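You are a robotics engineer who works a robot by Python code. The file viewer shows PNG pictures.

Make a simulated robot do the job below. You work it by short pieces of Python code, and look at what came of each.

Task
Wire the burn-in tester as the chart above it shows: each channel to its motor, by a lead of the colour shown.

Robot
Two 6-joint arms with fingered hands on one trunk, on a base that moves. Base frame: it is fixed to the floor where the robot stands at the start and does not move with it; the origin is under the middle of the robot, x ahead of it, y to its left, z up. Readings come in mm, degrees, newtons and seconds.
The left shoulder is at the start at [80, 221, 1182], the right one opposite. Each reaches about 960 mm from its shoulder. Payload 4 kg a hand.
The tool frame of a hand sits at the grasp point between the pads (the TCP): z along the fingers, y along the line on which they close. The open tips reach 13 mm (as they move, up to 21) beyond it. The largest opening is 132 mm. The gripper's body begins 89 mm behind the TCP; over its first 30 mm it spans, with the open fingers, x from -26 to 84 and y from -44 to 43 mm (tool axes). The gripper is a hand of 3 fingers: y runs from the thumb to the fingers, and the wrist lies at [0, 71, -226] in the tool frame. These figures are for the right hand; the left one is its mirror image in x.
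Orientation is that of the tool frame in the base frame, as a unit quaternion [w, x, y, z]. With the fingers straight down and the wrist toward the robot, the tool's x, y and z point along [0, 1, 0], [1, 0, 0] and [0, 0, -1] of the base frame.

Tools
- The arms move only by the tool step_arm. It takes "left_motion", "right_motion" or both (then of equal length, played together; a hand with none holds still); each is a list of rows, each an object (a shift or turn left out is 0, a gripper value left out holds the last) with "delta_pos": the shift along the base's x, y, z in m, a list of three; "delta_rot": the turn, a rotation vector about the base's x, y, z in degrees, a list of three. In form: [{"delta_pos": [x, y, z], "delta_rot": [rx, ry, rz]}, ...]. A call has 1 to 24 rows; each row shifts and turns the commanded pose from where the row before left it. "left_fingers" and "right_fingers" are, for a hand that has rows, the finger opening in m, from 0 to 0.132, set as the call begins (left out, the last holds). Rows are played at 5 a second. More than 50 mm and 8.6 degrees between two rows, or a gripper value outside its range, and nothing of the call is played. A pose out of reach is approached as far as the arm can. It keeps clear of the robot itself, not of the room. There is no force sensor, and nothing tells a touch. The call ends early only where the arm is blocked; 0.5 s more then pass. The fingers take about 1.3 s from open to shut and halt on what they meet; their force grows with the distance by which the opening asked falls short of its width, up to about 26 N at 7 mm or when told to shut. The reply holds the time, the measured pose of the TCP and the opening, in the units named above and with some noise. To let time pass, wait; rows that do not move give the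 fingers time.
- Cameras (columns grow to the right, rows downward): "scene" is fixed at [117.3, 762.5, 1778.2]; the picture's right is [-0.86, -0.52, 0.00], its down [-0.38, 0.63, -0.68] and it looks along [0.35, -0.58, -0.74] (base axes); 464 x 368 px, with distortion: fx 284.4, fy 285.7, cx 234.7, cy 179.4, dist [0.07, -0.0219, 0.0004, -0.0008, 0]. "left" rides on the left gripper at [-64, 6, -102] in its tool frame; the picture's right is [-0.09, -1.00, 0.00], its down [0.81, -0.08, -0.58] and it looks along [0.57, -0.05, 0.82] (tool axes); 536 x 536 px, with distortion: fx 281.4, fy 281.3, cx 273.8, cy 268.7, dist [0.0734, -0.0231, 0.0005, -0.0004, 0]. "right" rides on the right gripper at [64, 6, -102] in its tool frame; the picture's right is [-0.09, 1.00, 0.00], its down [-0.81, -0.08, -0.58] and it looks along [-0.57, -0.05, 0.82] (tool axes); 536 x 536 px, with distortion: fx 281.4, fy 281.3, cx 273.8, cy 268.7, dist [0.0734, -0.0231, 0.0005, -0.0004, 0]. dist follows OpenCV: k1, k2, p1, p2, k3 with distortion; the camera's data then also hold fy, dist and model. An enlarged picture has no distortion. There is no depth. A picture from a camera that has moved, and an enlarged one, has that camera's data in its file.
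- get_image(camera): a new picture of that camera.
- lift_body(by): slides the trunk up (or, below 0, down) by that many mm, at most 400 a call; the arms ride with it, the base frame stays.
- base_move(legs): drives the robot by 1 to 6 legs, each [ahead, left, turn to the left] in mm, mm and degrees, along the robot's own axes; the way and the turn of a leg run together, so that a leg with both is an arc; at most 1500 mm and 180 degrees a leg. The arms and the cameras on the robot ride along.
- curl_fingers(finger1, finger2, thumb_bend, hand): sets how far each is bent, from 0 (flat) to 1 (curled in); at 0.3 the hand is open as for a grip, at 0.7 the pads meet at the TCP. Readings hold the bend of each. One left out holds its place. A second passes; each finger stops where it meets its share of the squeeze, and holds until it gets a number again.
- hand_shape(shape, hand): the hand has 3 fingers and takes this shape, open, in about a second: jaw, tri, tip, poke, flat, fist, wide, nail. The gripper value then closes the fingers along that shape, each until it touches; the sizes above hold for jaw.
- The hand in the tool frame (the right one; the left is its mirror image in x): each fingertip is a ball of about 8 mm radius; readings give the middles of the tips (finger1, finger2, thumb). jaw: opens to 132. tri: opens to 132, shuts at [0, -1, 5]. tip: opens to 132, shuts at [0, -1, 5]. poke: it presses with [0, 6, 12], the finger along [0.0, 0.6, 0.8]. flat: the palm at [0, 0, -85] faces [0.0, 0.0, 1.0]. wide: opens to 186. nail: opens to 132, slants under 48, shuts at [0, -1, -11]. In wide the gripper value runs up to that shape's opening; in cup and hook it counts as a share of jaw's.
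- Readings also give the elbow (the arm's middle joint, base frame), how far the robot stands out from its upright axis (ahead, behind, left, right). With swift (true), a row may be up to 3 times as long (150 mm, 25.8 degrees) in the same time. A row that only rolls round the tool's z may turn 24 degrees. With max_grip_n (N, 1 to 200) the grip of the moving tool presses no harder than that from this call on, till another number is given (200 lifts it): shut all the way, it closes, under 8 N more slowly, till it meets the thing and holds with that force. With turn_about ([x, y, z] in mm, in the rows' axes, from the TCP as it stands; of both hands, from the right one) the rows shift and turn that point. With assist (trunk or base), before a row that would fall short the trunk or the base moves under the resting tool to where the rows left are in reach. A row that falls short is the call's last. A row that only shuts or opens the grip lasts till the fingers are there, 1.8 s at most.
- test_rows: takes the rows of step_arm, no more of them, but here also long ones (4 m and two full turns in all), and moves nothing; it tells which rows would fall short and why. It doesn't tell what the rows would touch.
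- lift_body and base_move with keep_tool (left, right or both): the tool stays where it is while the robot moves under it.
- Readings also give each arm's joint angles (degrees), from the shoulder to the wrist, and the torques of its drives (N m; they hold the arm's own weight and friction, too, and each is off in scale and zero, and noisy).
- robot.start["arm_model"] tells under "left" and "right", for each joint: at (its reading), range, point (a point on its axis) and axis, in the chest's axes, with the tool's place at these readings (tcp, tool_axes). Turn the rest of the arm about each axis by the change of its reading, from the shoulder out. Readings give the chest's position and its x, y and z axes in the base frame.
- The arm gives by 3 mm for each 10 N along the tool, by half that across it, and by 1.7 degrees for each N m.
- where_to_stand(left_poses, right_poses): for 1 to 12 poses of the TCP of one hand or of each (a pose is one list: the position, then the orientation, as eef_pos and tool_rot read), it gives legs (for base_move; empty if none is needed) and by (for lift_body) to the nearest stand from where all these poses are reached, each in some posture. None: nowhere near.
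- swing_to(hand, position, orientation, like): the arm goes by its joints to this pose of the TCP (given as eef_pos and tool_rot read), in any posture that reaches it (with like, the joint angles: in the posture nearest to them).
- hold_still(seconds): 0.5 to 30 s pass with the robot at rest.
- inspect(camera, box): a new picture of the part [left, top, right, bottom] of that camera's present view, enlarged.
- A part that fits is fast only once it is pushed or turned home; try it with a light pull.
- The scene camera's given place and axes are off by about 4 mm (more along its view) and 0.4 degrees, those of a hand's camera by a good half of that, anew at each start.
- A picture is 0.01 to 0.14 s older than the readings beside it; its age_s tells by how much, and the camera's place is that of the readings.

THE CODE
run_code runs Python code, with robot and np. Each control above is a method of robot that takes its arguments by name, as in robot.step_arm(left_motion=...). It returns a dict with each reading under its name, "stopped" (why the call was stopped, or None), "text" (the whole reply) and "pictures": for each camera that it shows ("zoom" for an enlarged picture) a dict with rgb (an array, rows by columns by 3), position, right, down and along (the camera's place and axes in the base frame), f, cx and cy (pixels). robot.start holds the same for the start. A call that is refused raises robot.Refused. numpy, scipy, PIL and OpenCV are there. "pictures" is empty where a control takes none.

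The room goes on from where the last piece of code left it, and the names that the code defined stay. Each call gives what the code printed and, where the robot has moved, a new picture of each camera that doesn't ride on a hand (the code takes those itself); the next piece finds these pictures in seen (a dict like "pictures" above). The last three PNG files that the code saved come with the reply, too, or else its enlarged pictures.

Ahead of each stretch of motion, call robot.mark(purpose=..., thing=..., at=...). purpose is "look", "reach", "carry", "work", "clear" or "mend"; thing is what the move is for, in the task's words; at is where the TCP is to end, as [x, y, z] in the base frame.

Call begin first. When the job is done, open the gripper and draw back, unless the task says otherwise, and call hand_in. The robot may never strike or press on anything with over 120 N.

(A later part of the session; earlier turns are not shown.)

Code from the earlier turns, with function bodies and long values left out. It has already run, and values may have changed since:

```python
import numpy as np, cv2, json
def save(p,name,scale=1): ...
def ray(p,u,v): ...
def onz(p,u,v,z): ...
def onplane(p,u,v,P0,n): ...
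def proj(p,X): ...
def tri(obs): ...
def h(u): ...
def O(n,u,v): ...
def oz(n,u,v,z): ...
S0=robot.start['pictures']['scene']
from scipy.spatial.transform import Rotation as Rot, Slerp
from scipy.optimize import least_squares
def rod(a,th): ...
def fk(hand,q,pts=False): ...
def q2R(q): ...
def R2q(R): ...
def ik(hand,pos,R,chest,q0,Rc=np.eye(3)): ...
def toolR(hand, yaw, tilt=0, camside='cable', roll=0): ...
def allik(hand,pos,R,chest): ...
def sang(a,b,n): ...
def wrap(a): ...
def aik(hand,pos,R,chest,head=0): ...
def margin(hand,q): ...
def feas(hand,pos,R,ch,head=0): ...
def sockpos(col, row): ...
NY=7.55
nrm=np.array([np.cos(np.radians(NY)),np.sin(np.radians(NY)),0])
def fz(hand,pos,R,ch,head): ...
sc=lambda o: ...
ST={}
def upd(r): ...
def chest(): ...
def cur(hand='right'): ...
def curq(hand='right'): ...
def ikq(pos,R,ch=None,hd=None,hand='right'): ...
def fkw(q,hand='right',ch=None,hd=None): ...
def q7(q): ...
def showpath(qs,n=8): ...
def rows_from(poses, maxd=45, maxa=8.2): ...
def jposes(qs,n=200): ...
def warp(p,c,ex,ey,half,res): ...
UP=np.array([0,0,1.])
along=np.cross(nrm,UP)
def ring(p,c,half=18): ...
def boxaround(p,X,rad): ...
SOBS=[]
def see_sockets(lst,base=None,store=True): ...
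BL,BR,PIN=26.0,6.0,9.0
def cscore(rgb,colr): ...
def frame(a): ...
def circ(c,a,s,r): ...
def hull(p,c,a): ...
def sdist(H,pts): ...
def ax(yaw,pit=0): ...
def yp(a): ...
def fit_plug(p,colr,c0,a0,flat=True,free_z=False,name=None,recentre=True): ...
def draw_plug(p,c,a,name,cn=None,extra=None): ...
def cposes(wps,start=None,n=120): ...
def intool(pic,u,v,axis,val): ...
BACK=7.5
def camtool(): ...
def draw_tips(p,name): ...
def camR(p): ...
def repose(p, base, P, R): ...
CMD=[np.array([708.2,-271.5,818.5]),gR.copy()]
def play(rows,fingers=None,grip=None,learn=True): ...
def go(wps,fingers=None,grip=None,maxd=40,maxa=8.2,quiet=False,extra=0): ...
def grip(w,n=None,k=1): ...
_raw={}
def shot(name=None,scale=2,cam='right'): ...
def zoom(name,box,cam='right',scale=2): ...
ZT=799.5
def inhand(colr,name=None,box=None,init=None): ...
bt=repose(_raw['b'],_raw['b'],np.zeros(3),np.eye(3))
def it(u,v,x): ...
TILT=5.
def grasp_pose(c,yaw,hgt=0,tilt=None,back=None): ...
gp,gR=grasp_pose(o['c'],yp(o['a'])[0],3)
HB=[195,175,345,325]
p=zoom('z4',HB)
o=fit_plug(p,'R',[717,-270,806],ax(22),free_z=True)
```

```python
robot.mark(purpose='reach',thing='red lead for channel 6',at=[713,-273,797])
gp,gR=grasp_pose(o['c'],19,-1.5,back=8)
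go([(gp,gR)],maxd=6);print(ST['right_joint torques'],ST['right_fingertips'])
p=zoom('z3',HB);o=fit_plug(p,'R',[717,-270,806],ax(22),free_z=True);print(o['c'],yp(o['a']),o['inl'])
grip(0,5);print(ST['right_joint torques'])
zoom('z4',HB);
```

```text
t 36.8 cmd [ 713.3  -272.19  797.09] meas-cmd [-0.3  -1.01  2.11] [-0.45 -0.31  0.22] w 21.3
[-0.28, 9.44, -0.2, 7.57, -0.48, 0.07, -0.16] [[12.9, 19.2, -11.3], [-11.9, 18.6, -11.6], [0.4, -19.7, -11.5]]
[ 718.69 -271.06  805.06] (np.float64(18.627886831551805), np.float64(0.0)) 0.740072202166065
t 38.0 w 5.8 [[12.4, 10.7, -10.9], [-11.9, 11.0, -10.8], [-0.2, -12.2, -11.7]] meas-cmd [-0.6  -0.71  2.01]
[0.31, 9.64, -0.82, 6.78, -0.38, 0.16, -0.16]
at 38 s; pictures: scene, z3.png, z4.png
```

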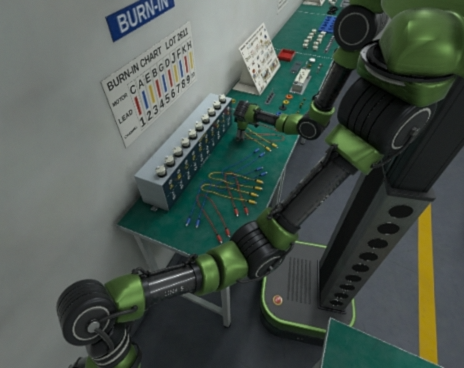

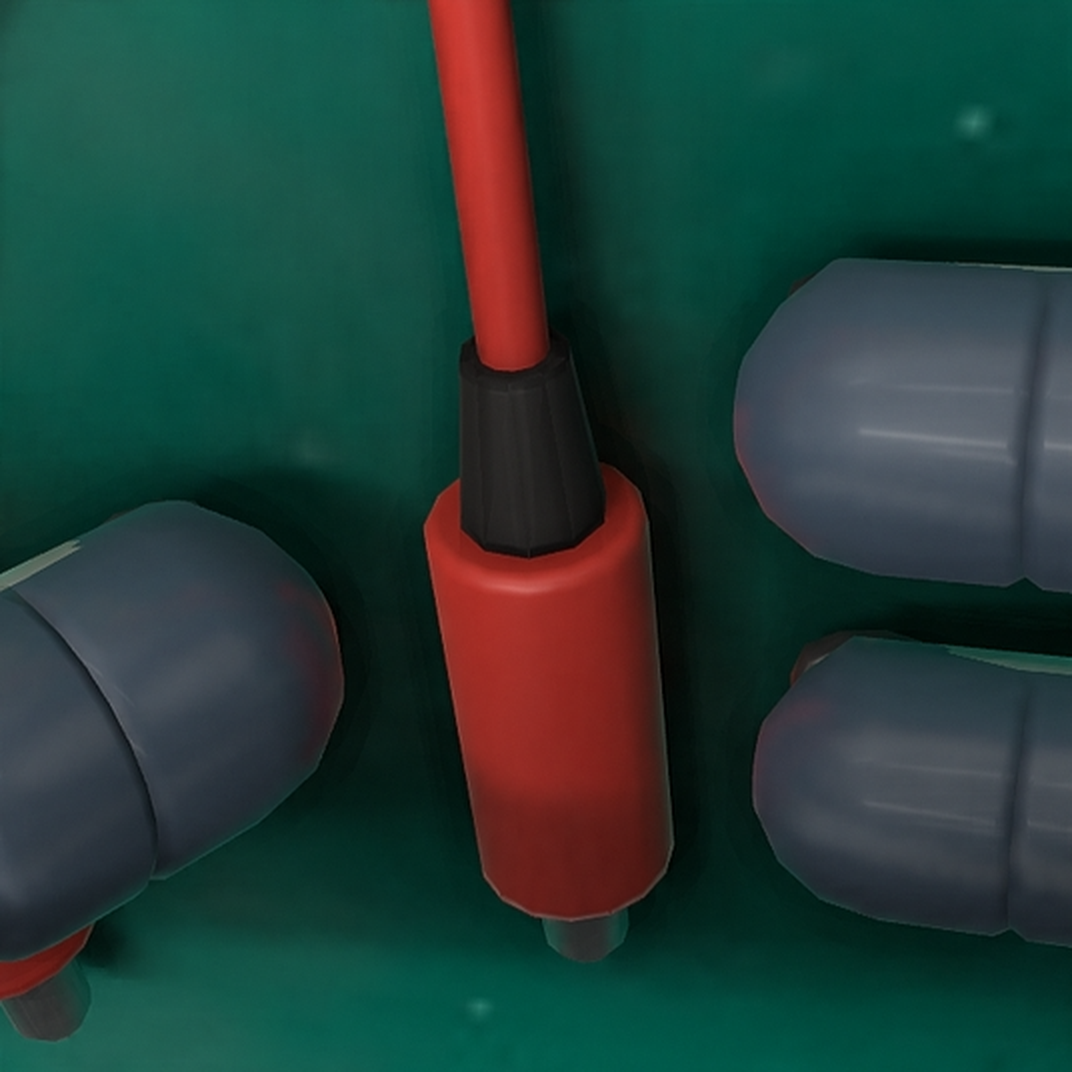

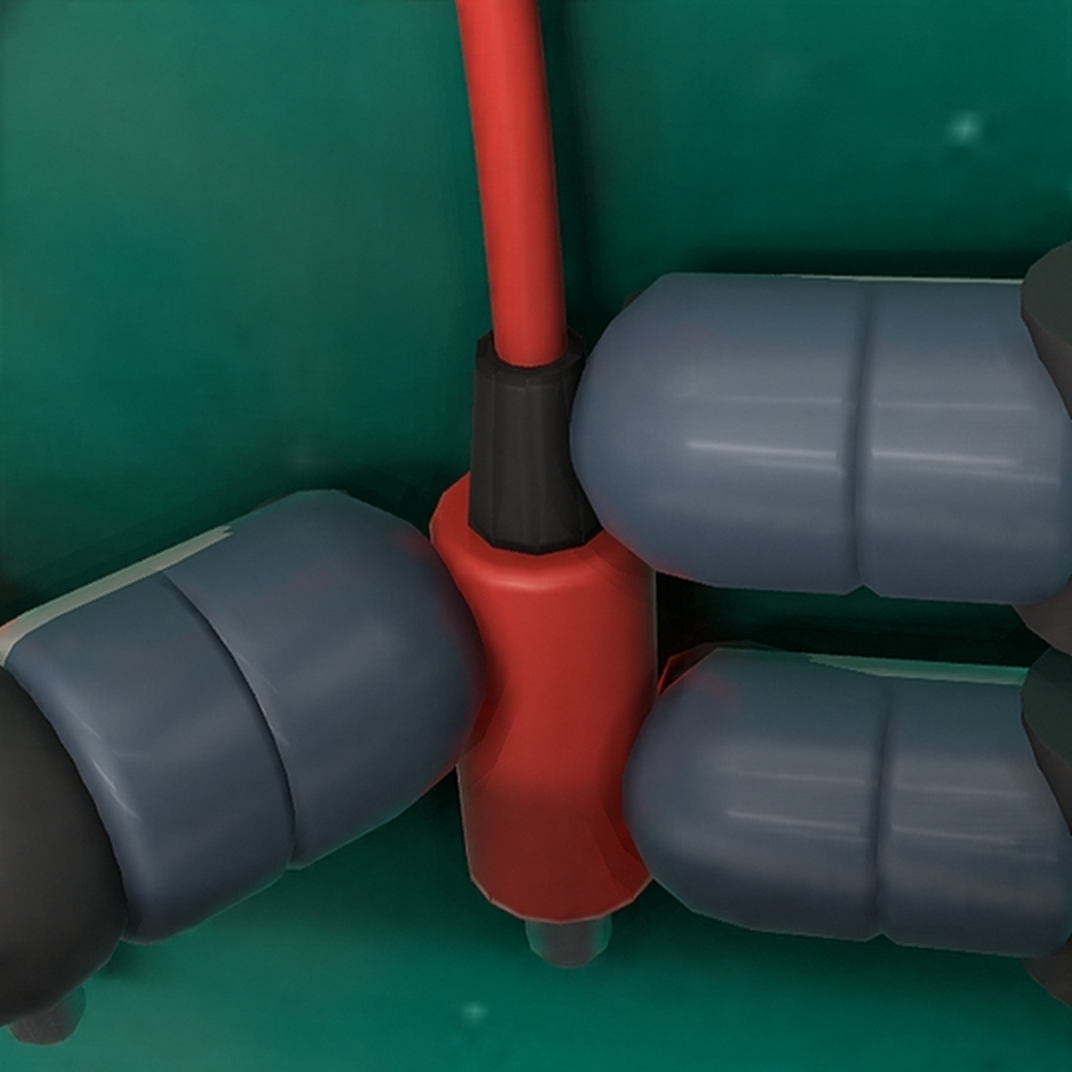

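```python
robot.mark(purpose='mend',thing='red lead for channel 6',at=[713,-272,793])
go([(CMD[0]+[0,0,-2],CMD[1])],fingers=20,grip=200,maxd=1);print(ST['right_joint torques'],ST['right_fingertips'])
p=zoom('z3',HB);o=fit_plug(p,'R',[717,-270,806],ax(22),free_z=True);print(o['c'],yp(o['a']),o['inl'])
if ST['right_joint torques'][3]>6.3:
    go([(CMD[0]+[0,0,-2],CMD[1])],maxd=2);print(ST['right_joint torques'],ST['right_fingertips'])
    p=zoom('z4',HB);o=fit_plug(p,'R',[717,-270,806],ax(22),free_z=True);print(o['c'],yp(o['a']),o['inl'])
```

```text
t 39.0 cmd [ 713.3  -272.19  795.09] meas-cmd [-1.   -0.71  1.81] [-0.56 -0.33  0.22] w 21.4
[-0.63, 7.89, -0.72, 5.93, -0.49, 0.0, -0.16] [[11.9, 17.8, -11.6], [-11.9, 17.6, -11.1], [-0.2, -19.2, -13.1]]
[ 718.25 -271.49  804.88] (np.float64(19.541270028524437), np.float64(0.0)) 0.6845878136200717
at 39 s; pictures: scene, z3.png
```

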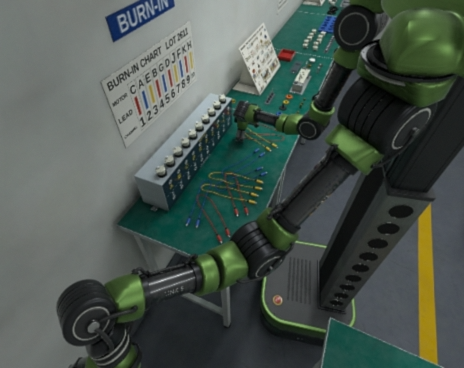

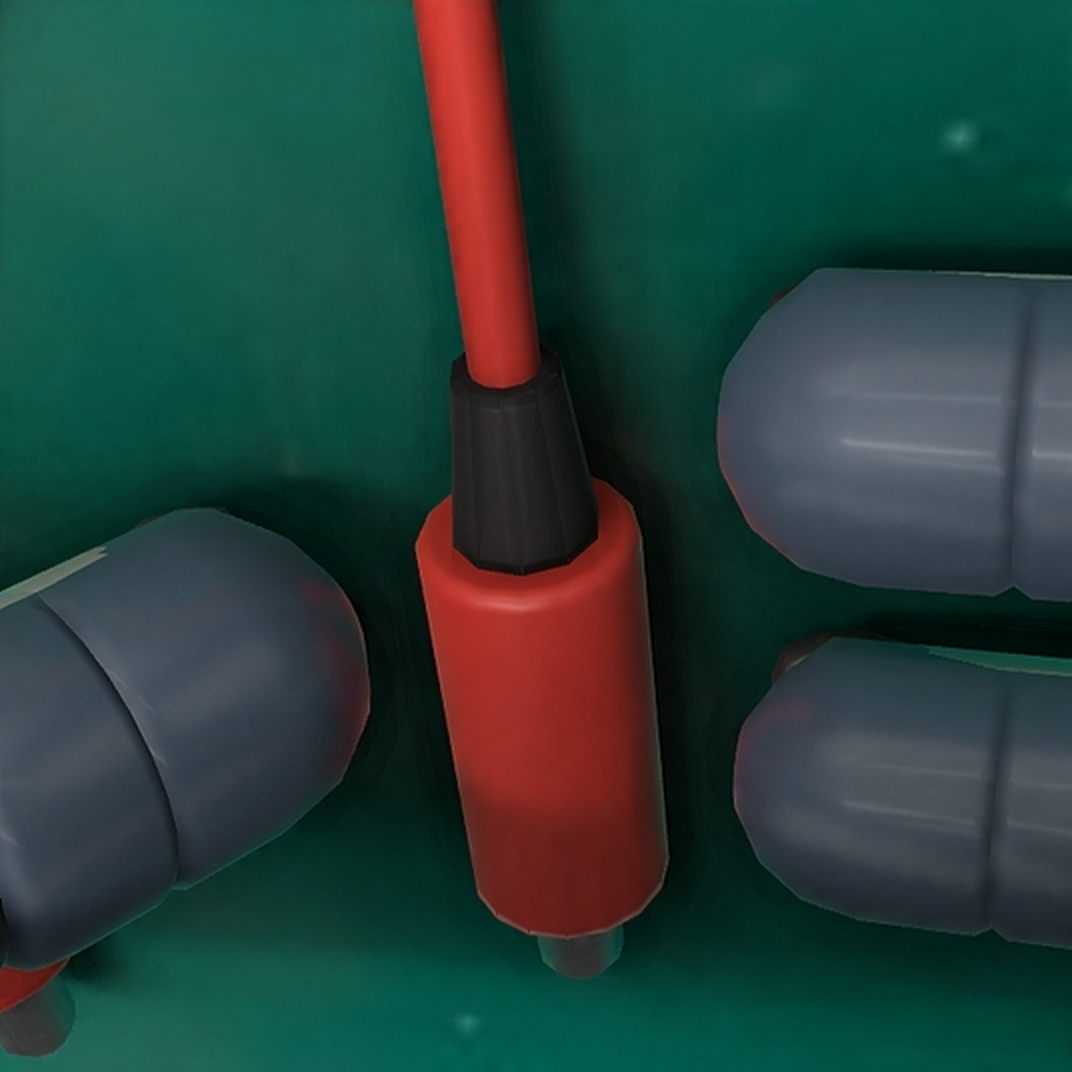

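```python
robot.mark(purpose='reach',thing='red lead for channel 6',at=[713,-272,794])
go([(CMD[0]+[0,0,-1],CMD[1])],maxd=2);print(ST['right_joint torques'],ST['right_fingertips'])
grip(0,5);print(ST['right_joint torques'])
zoom('z3',HB)
robot.mark(purpose='carry',thing='red lead for channel 6',at=[713,-272,818])
go([(CMD[0]+[0,0,24],CMD[1])],maxd=8);print(ST['right_joint torques'],ST['right_fingertips'])
zoom('z4',HB)
o=inhand('R','z5',init=(np.array([-8,0,-9.]),np.array([-1,0,0.08])))
```

```text
t 39.9 cmd [ 713.3  -272.19  794.09] meas-cmd [-1.4  -0.61  2.01] [-0.47 -0.19  0.22] w 16.3
[0.14, 9.2, 0.46, 6.66, -0.32, 0.25, -0.18] [[12.1, 14.7, -14.3], [-11.4, 13.4, -13.1], [-0.1, -13.2, -16.0]]
t 40.5 w 13.8 [[12.5, 14.2, -12.1], [-11.2, 11.8, -11.8], [0.4, -13.7, -13.3]] meas-cmd [-0.7  -0.11  2.91]
[-0.11, 8.57, -0.45, 5.3, -0.04, 0.0, -0.11]
t 41.7 cmd [ 713.3  -272.19  818.09] meas-cmd [-0.3   0.19  0.71] [-0.45 -0.31  0.22] w 5.2
[0.77, 10.03, -0.12, 8.04, -0.29, 0.01, -0.19] [[12.2, 11.8, -10.8], [-11.8, 7.6, -10.6], [0.2, -10.6, -12.0]]
in hand c [-8.16 -1.71 17.44] tip [ 2.06 -3.9  36.8 ] yaw -167.9 pitch 61.6 inl 0.45 n 111 rms 0.09
at 42 s; pictures: scene, z3.png, z4.png, z5.png
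```

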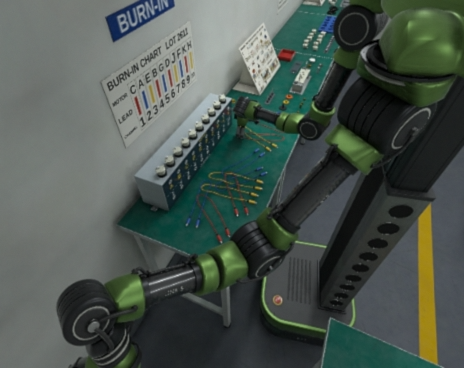

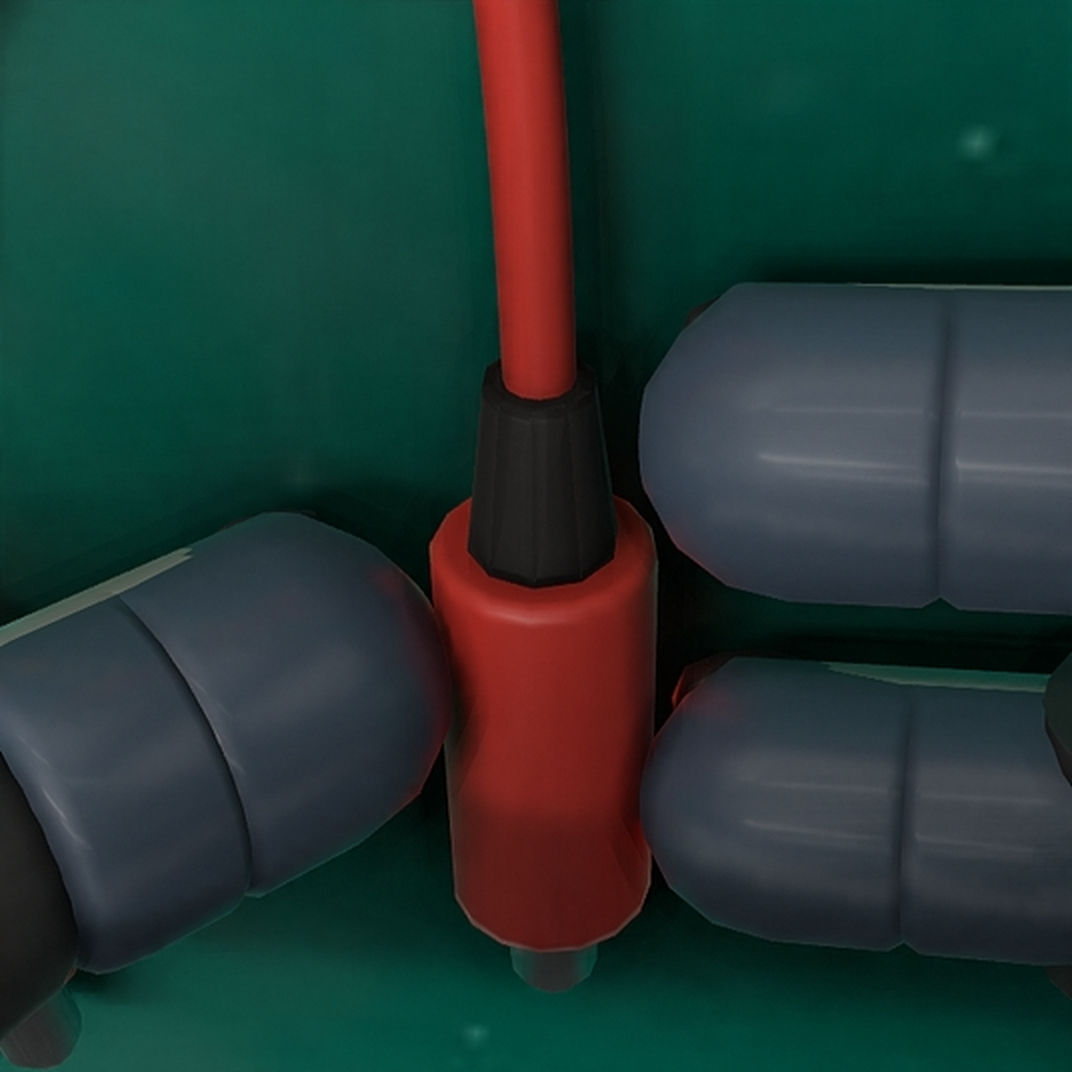

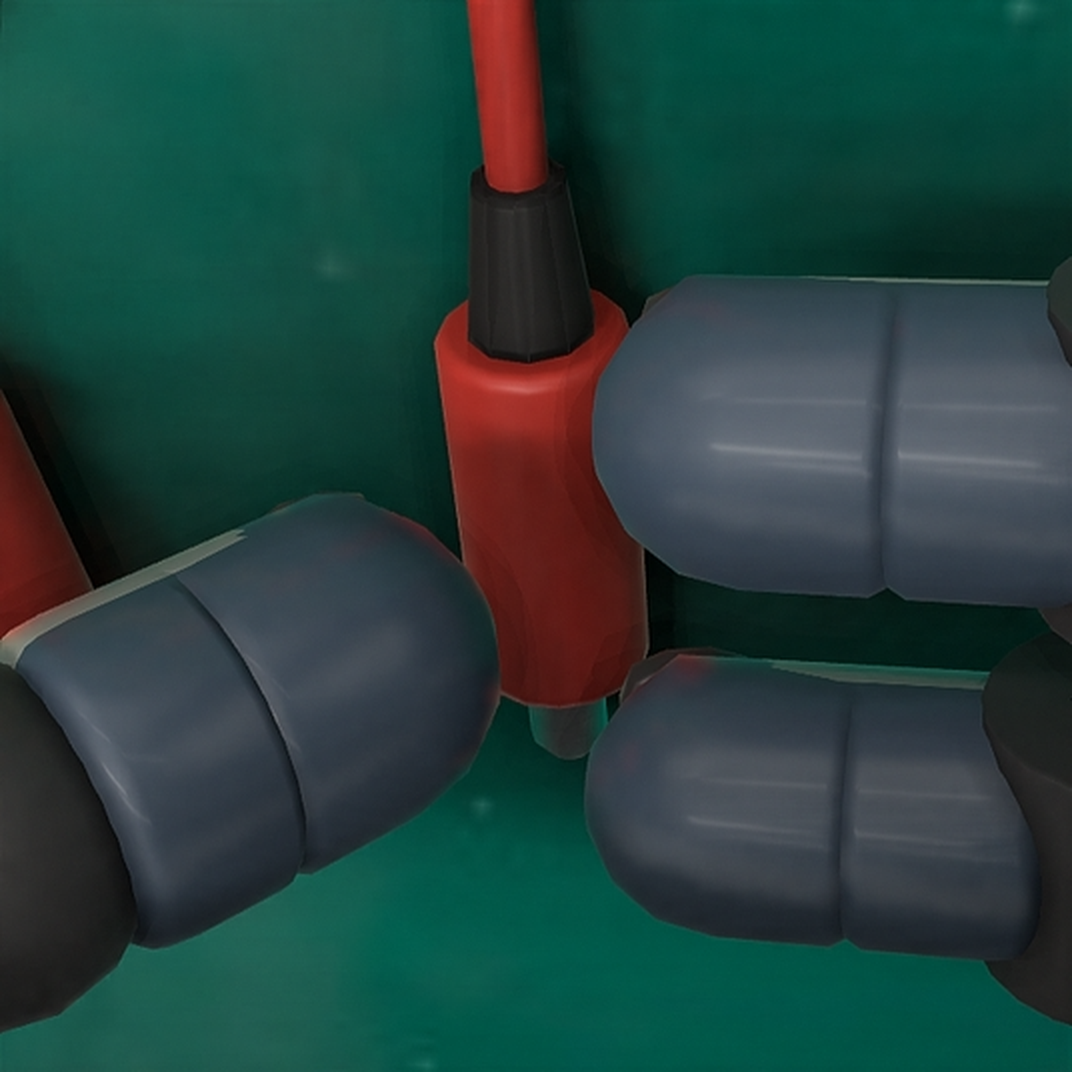

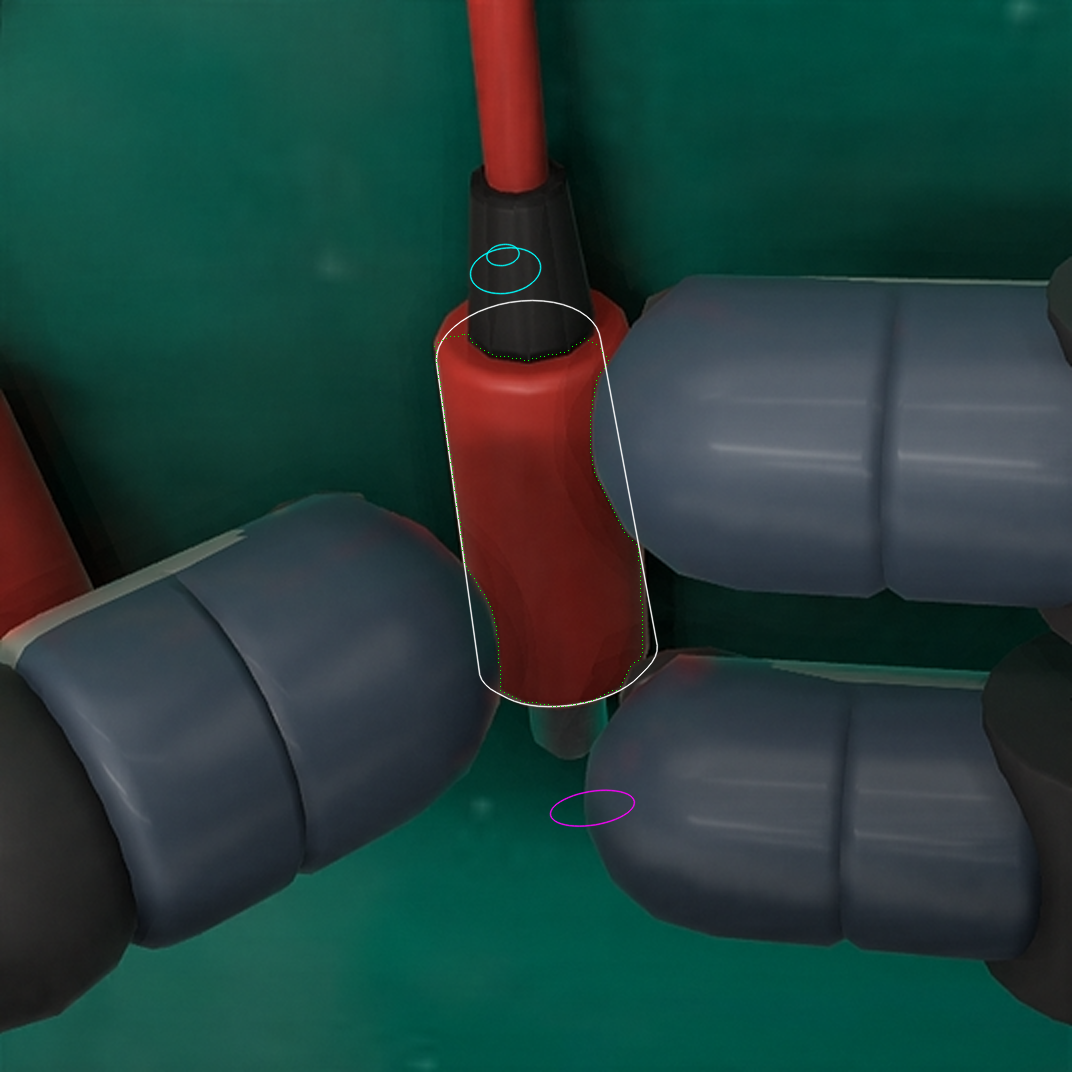

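```python
robot.mark(purpose='mend',thing='red lead for channel 6',at=[713,-272,796])
o=fit_plug(zoom(None,HB),'R',[718.5,-271,ZT+6],ax(20),recentre=False);print(o['c'],yp(o['a']),o['inl'])
grip(21,200)
gp,gR=grasp_pose(o['c'],yp(o['a'])[0],-2.0,back=7.5)
go([(gp,gR)],maxd=8);print(ST['right_joint torques'],ST['right_fingertips'])
zoom('z2',HB)
grip(0,10);print(ST['right_joint torques'])
zoom('z3',HB)
robot.mark(purpose='carry',thing='red lead for channel 6',at=[713,-272,818])
go([(CMD[0]+[0,0,20],CMD[1])],maxd=7);print(ST['right_joint torques'],ST['right_fingertips'])
zoom('z4',HB);
```

```text
[ 719.76 -271.23  805.5 ] (np.float64(18.1412290368707), np.float64(0.0)) 0.5020408163265306
t 42.5 w 20.5 [[12.1, 18.2, -10.0], [-12.1, 20.0, -11.3], [-1.0, -20.0, -12.3]] meas-cmd [ 0.2  -0.71  1.51]
t 43.7 cmd [ 713.45 -272.98  796.59] meas-cmd [-0.35  1.48  2.21] [-0.23 -0.73  0.16] w 20.9
[0.21, 9.58, 0.22, 6.53, -0.21, 0.1, -0.16] [[12.5, 17.7, -10.5], [-12.1, 20.0, -11.3], [-1.0, -20.0, -12.3]]
t 44.5 w 5.4 [[12.5, 9.3, -9.4], [-12.2, 11.9, -10.1], [-0.5, -12.6, -12.6]] meas-cmd [-0.45  1.38  2.51]
[0.28, 8.21, -1.19, 6.51, -0.09, -0.01, -0.12]
t 45.6 cmd [ 713.45 -272.98  816.59] meas-cmd [-1.65 -0.42  0.61] [-0.24 -0.61  0.16] w 6.1
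[0.67, 9.76, -0.29, 7.31, -0.45, 0.07, -0.23] [[12.1, 10.0, -11.2], [-11.0, 11.5, -10.9], [-0.1, -11.5, -12.9]]
at 46 s; pictures: scene, z2.png, z3.png, z4.png
```

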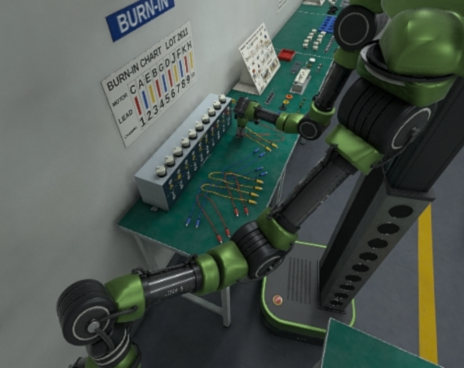

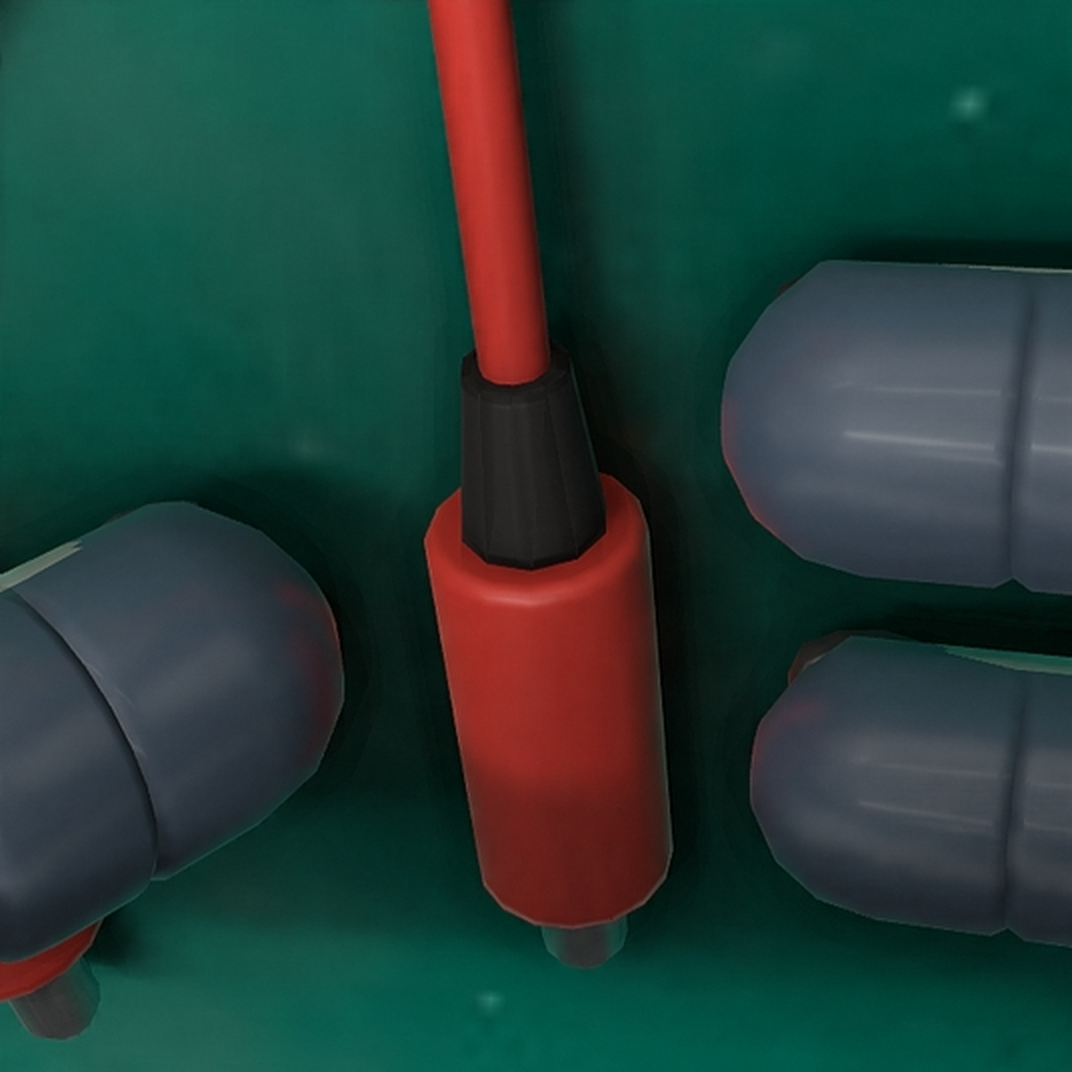

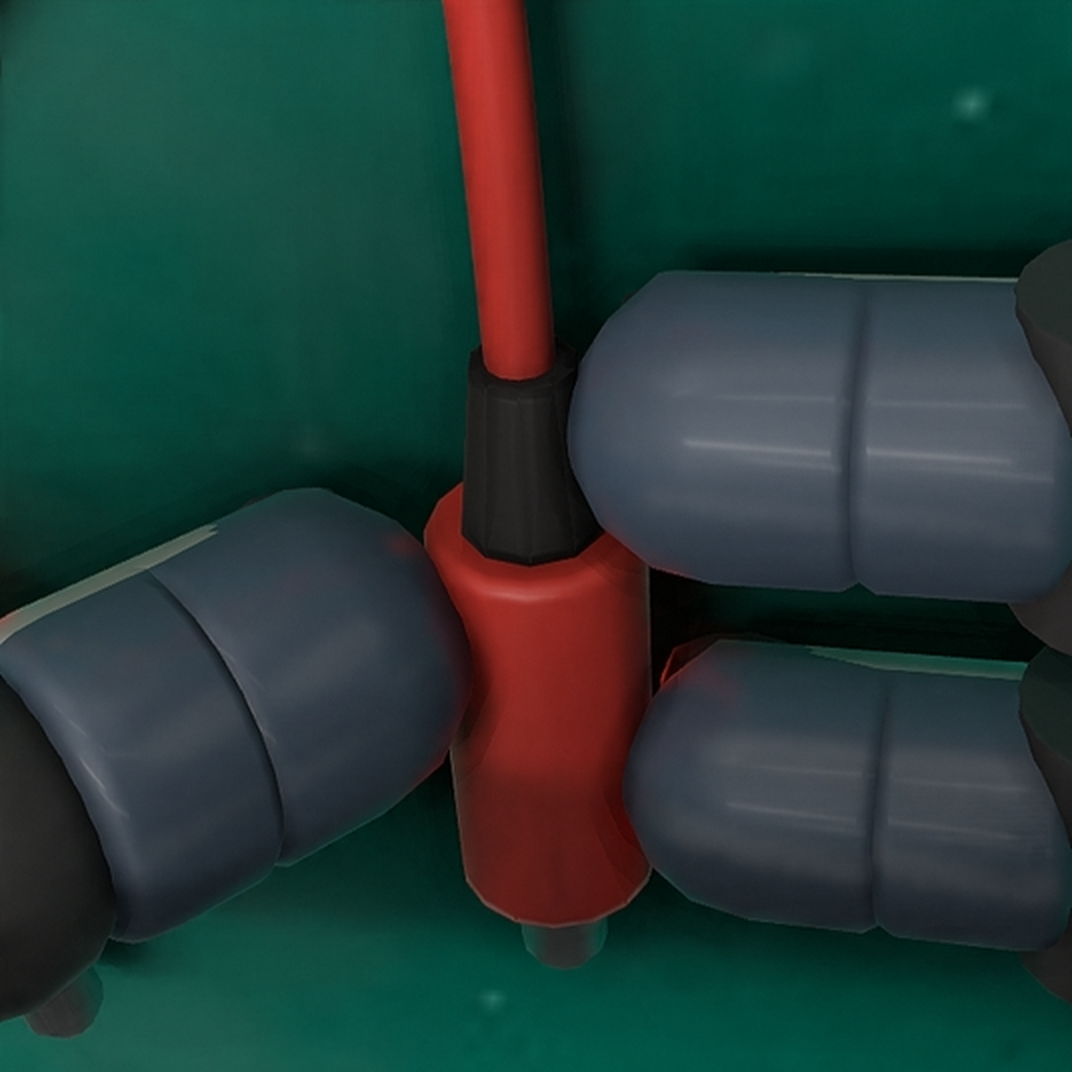

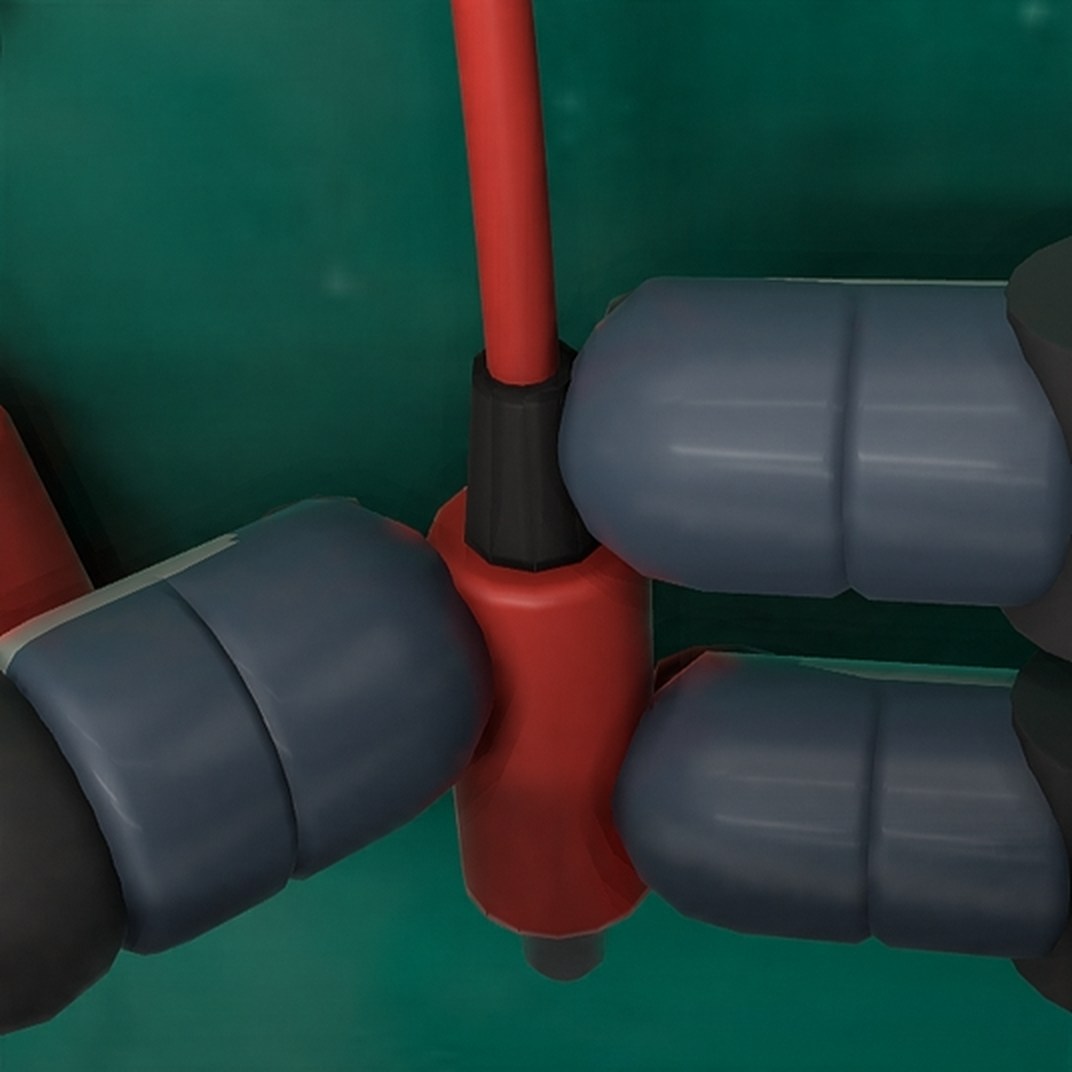

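```python
def contour_pts(p,colr,uv0,sc,openmm=4.6):
    S=cv2.GaussianBlur(cscore(p['rgb'],colr),(0,0),0.7)
    m=(S>0).astype(np.uint8);k=max(3,int(openmm/sc))|1
    mo=cv2.morphologyEx(m,cv2.MORPH_OPEN,cv2.getStructuringElement(cv2.MORPH_ELLIPSE,(k,k)))
    nl,lab,stt,cen=cv2.connectedComponentsWithStats(mo)
    if nl<2: return None
    i=1+np.argmin([np.linalg.norm(cen[j]-uv0)+(1e4 if stt[j,4]*sc*sc<40 else 0) for j in range(1,nl)])
    mm=m*cv2.dilate((lab==i).astype(np.uint8),np.ones((k|1,k|1),np.uint8))
    cn=max(cv2.findContours(mm,cv2.RETR_EXTERNAL,cv2.CHAIN_APPROX_NONE)[0],key=len)[:,0].astype(float)
    return cn[(cn.min(1)>1)&(cn[:,0]<m.shape[1]-2)&(cn[:,1]<m.shape[0]-2)][::2]
def polyd(uv): return uv[cv2.convexHull(uv.astype(np.float32),returnPoints=False)[:,0]]
def boothull(p,c,a): return polyd(proj(p,np.vstack([circ(c,a,-BL/2,3.7),circ(c,a,-BL/2-10,2.7)])))
IH0=np.array([-8.,0,-7.3,-3.5,5.])
def tool_ax(yaw,pit):
    y,t=np.radians([yaw,pit]);return np.array([-np.cos(y)*np.cos(t),np.sin(y)*np.cos(t),np.sin(t)])
def inhand(colr,name=None,x0=None,sig=(5,5,0.6,6,2.5),quiet=False):
    p=zoom(None,HB);P,R=CMD;x0=IH0 if x0 is None else np.array(x0)
    sc=np.linalg.norm(P+R@x0[:3]-p['position'])/p['f']
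    cn=contour_pts(p,colr,proj(p,P+R@x0[:3])[0],sc)
    if cn is None: print('no plug in hand');return None
    keep=np.ones(len(cn),bool)
    for t in ([12,10.5,-11],[-12,11,-11],[0,-11.5,-12]):
        X=P+R@np.array(t);keep&=np.linalg.norm(cn-proj(p,X)[0],axis=1)>9.6*p['f']/np.linalg.norm(X-p['position'])
    cn=cn[keep]
    un=lambda x:(P+R@x[:3],R@tool_ax(x[3],x[4]))
    def f(x):
        c,a=un(x);d1=(sdist(hull(p,c,a),cn)+0.7)*sc;d2=(sdist(boothull(p,c,a),cn)-0.5)*sc
        return np.where(np.abs(d1)<np.abs(d2),d1,d2)
    best=None
    for dx in (0,-2,2):
        x=x0+[dx,0,0,0,0]
        for cs in (1.0,0.4,0.15):
            g=lambda y:np.r_[(lambda d:np.sign(d)*cs*np.sqrt(np.arctan((d/cs)**2)))(f(y-100))/0.5,(y-100-x0)/np.array(sig)]
            s=least_squares(g,x+100,diff_step=1e-4);x=s.x-100
        if best is None or s.cost<best[0]: best=(s.cost,x)
    x=best[1];d=f(x);inl=np.abs(d)<0.25;c,a=un(x)
    at=tool_ax(x[3],x[4]);o=dict(x=x,c=c,a=a,ct=x[:3],at=at,tipt=x[:3]+at*(BL/2+PIN),inl=inl.mean(),p=p,cn=cn)
    if not quiet: print('in hand',x,'tip',o['tipt'],'inl %.2f n %d'%(inl.mean(),inl.sum()))
    if name: draw_plug(p,c,a,name,cn)
    return o
o=inhand('R','z5')
o2=inhand('R',sig=(5,5,5,6,10))
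# sockets: grid model from rays so far
def fit_grid(obs,pitch=None):
    def model(x,k):
        al=np.array([np.sin(np.radians(x[3])),-np.cos(np.radians(x[3])),0]);return x[:3]+al*x[4]*(k[0]-9)+UP*x[5]*k[1]
    def f(x):
        r=[]
        for ob in obs:
            v=model(x,ob['k'])-ob['o'];r+=list(v-ob['d']*(v@ob['d']))
        return np.r_[r,(x[3]-7.55)*2]
    s=least_squares(f,np.r_[sockpos(9,0),7.55,62,95]);return s
s=fit_grid(SOBS);print(s.x,np.abs(s.fun).max())
```

```text
in hand [-7.46 -1.03 -7.32 -2.24  3.96] tip [-29.39  -1.89  -5.8 ] inl 0.95 n 122
in hand [-7.58 -1.04 -7.19 -2.27  3.81] tip [-29.51  -1.91  -5.73] inl 0.95 n 120
[ 798.2  -243.71  841.41    7.75   61.94   94.78] 1.0485284923881224
at 46 s; pictures: z5.png
```

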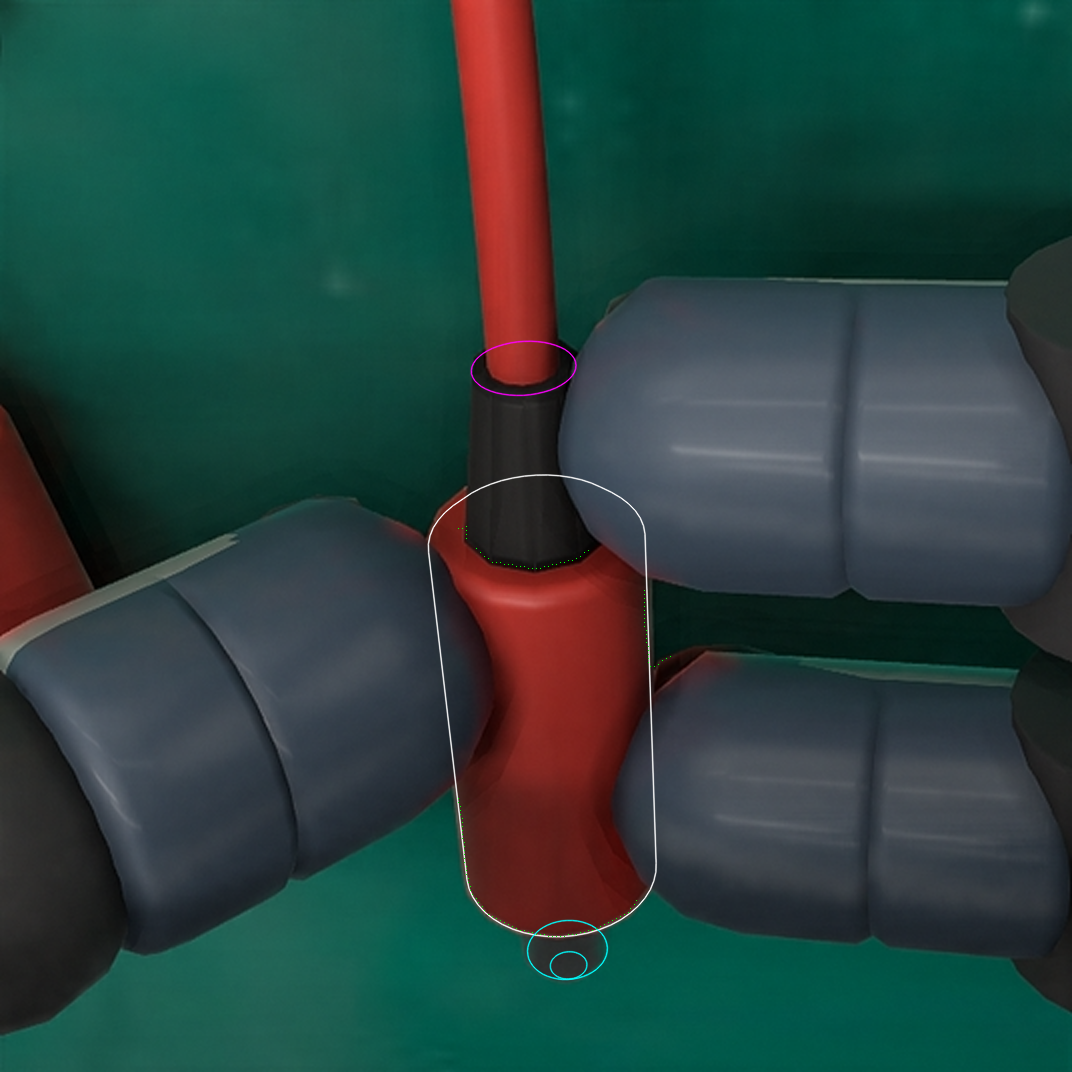

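```python
GRID=dict(p9=np.array([799.8,-243.4,842.2]),yaw=7.6,pitch=62.,rows=95.)
def setgrid():
    global nrm,along,NY
    NY=GRID['yaw'];nrm=ax(NY);along=np.cross(nrm,UP)
setgrid()
def sockpos(c,rw): return GRID['p9']+along*GRID['pitch']*(c-9)+UP*GRID['rows']*rw
def ins_pose(o,S,gap,up=2.,roll=0):
    # pin tip 'gap' mm before the socket mouth S, plug pitched up by 'up'
    at=o['at'];a=ax(NY,up)
    y=np.array([0,1.,0]);y=y-at*(y@at);y/=np.linalg.norm(y)
    Y=np.cross(UP,a);Y/=np.linalg.norm(Y);Y=rod(a,np.radians(roll))@Y
    R=np.stack([a,Y,np.cross(a,Y)],1)@np.stack([at,y,np.cross(at,y)],1).T
    return S-nrm*gap-R@o['tipt'],R
pp,pR=ins_pose(o,sockpos(6,0),20);print(pp,pR,ikq(pp,pR))
robot.mark(purpose='carry',thing='red lead for channel 6',at=pp.tolist())
mid=(CMD[0]+pp)/2+[-8,0,20]
go([(mid,Slerp([0,1],Rot.from_matrix([CMD[1],pR]))(0.6).as_matrix()),(pp,pR)],maxd=30)
o=inhand('R','z5',x0=o['x'])
SOBS2=SOBS;SOBS=[]
b=shot('r2');see_sockets([(5,0),(6,0),(7,0),(6,1)],b);
```

```text
[726.84 -64.72 833.37] [[-0.98 -0.17  0.1 ]
 [-0.17  0.99  0.02]
 [-0.1  -0.   -0.99]] [ -2.6   12.2   75.15 -40.25 -92.15 -74.43]
t 47.8 cmd [726.84 -64.72 833.37] meas-cmd [-1.04 -0.28  3.33] [-0.29 -0.27 -0.09] w 5.8
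in hand [-6.95 -1.11 -7.21 -2.31  5.87] tip [-28.82  -1.99  -4.96] inl 0.99 n 121
socket 5 0 not seen
socket 6 0 off along 0.55 up -3.70  r 9.23 n 561
socket 7 0 not seen
at 49 s; pictures: scene, z5.png, r2.png
```

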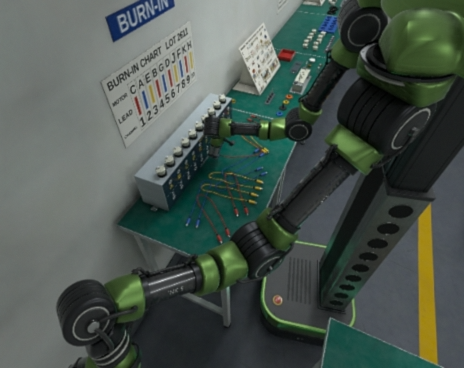

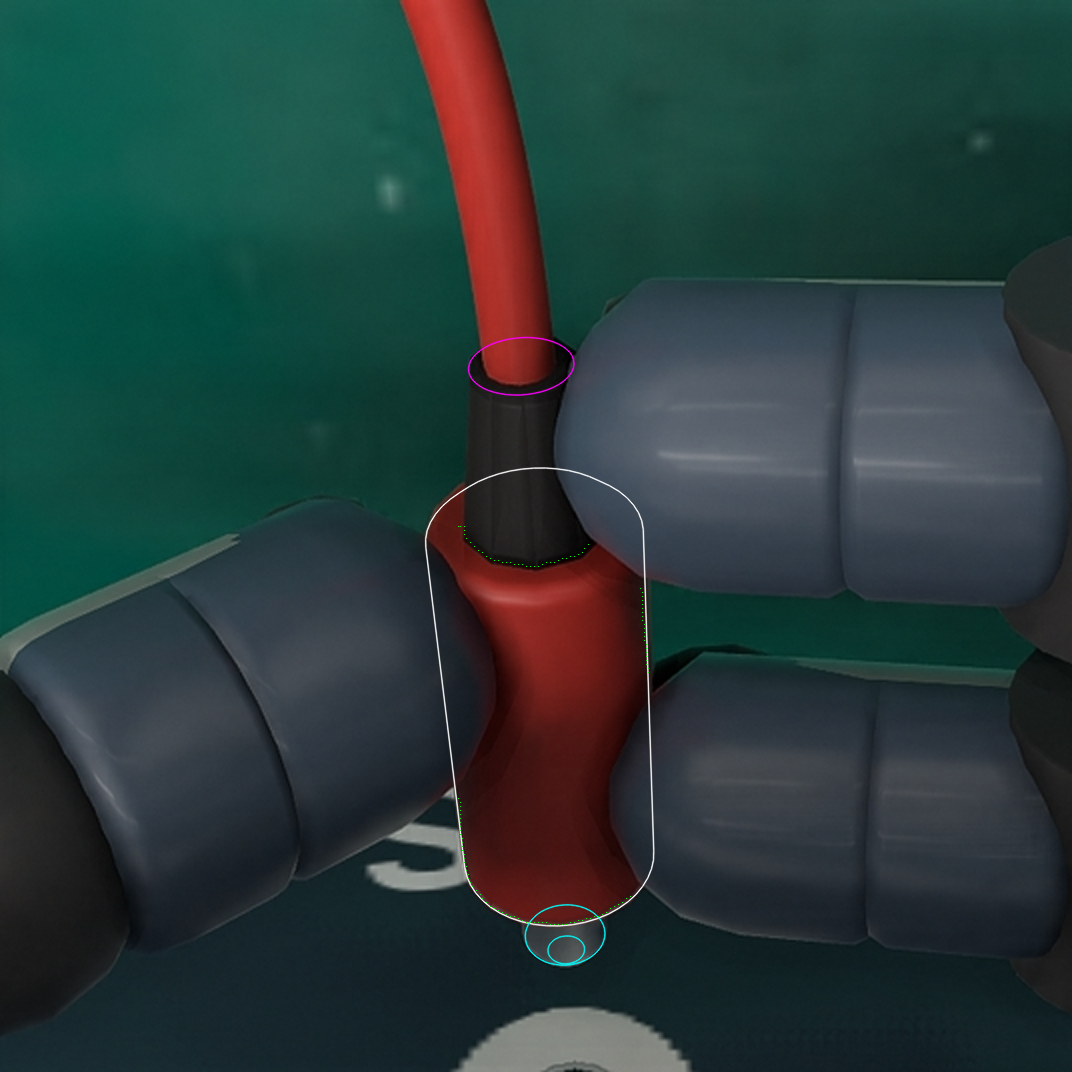

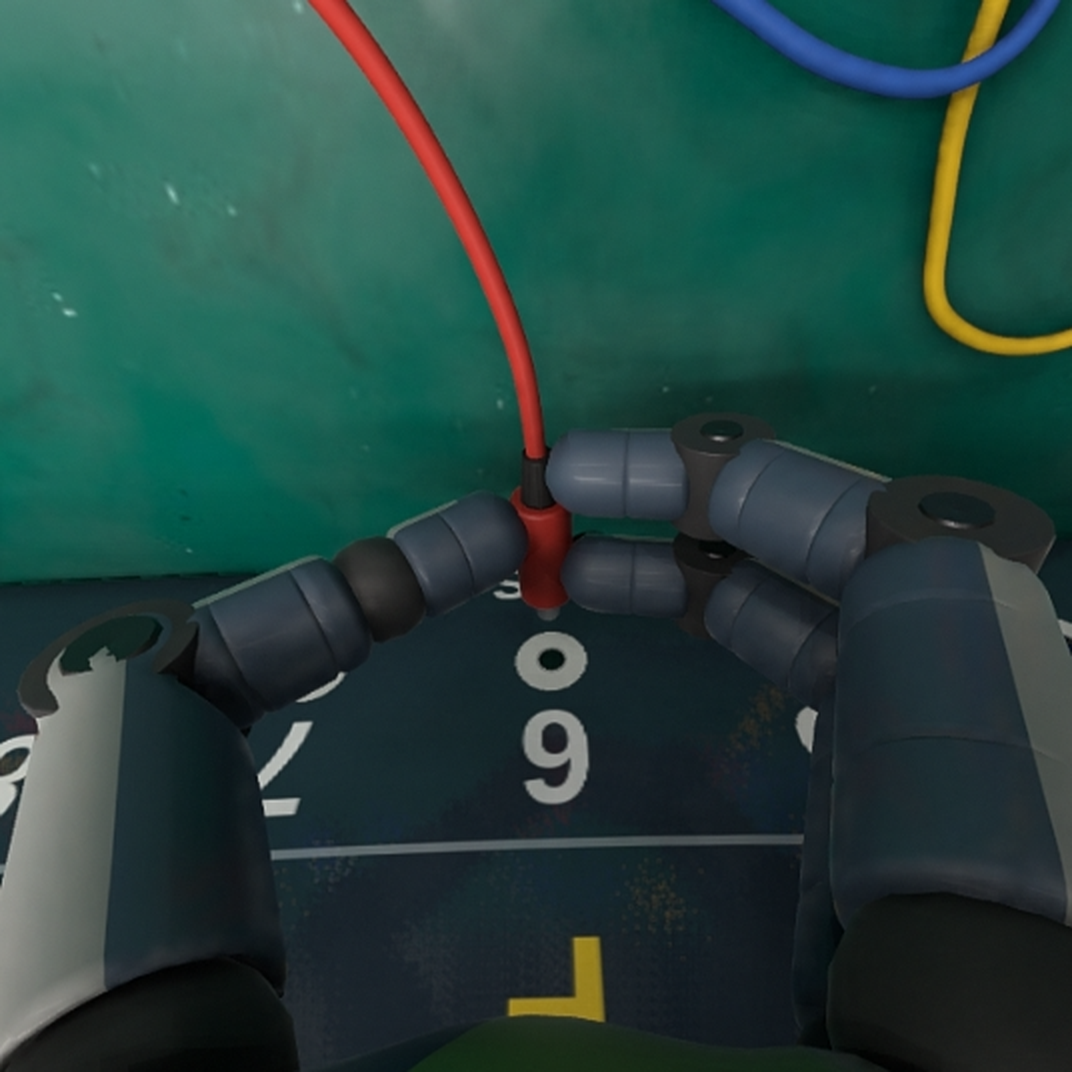

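```python
RR={0:9.115,1:9.21}
def meas_socket(X,rw,name=None,quiet=False):
    b=shot();p=zoom(None,boxaround(b,X,22));r_=ring(p,X)
    if r_ is None: print('socket not seen');return None
    Xs=p['position']+(r_[0]-p['position'])*RR[rw]/r_[1];d=Xs-X
    if not quiet: print('socket moved fwd %.2f along %.2f up %.2f  r %.3f n %d'%(d@nrm,d@along,d[2],r_[1],r_[2]),' on plane: along %.2f up %.2f'%((r_[0]-X)@along,(r_[0]-X)[2]))
    return Xs,r_[0],r_[2]
def rel(o,S):
    d=CMD[0]+CMD[1]@o['tipt']-S;print('tip rel socket: fwd %.2f along %.2f up %.2f'%(d@nrm,d@along,d[2]),'axis yaw/pitch %.1f %.1f'%yp(CMD[1]@o['at']));return d
S=meas_socket(sockpos(6,0),0)[0];rel(o,S)
pp,pR=ins_pose(o,S,4,up=1)
robot.mark(purpose='carry',thing='red lead for channel 6',at=pp.tolist())
go([(pp,pR)],maxd=8)
o=inhand('R',None,x0=o['x']);m=meas_socket(S,0);rel(o,m[0])
IB=[215,225,335,345]
p=zoom(None,IB);draw_plug(p,o['c'],o['a'],'z5',extra=[circ(m[0],nrm,0,9.115),circ(m[0],nrm,0,3.3)])
def scenezoom(X,name,half=38):
    uv=proj(S0,X)[0];return zoom(name,[uv[0]-half,uv[1]-half*.79,uv[0]+half,uv[1]+half*.79],'scene')
scenezoom(S,'s1');
```

```text
socket moved fwd -1.49 along 0.48 up -2.58  r 9.228 n 564  on plane: along 0.54 up -3.70
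tip rel socket: fwd -18.99 along -0.36 up 1.68 axis yaw/pitch 7.5 0.1
t 49.8 cmd [741.88 -63.09 831.25] meas-cmd [-0.38  1.29  1.05] [-0.29 -0.4  -0.03] w 5.8
in hand [-6.93 -1.13 -7.18 -2.43  5.96] tip [-28.79  -2.06  -4.9 ] inl 0.99 n 119
socket moved fwd 0.21 along -0.19 up 1.19  r 9.097 n 481  on plane: along -0.19 up 1.36
tip rel socket: fwd -4.23 along 0.25 up -1.25 axis yaw/pitch 7.5 0.9
at 50 s; pictures: scene, z5.png, s1.png
```

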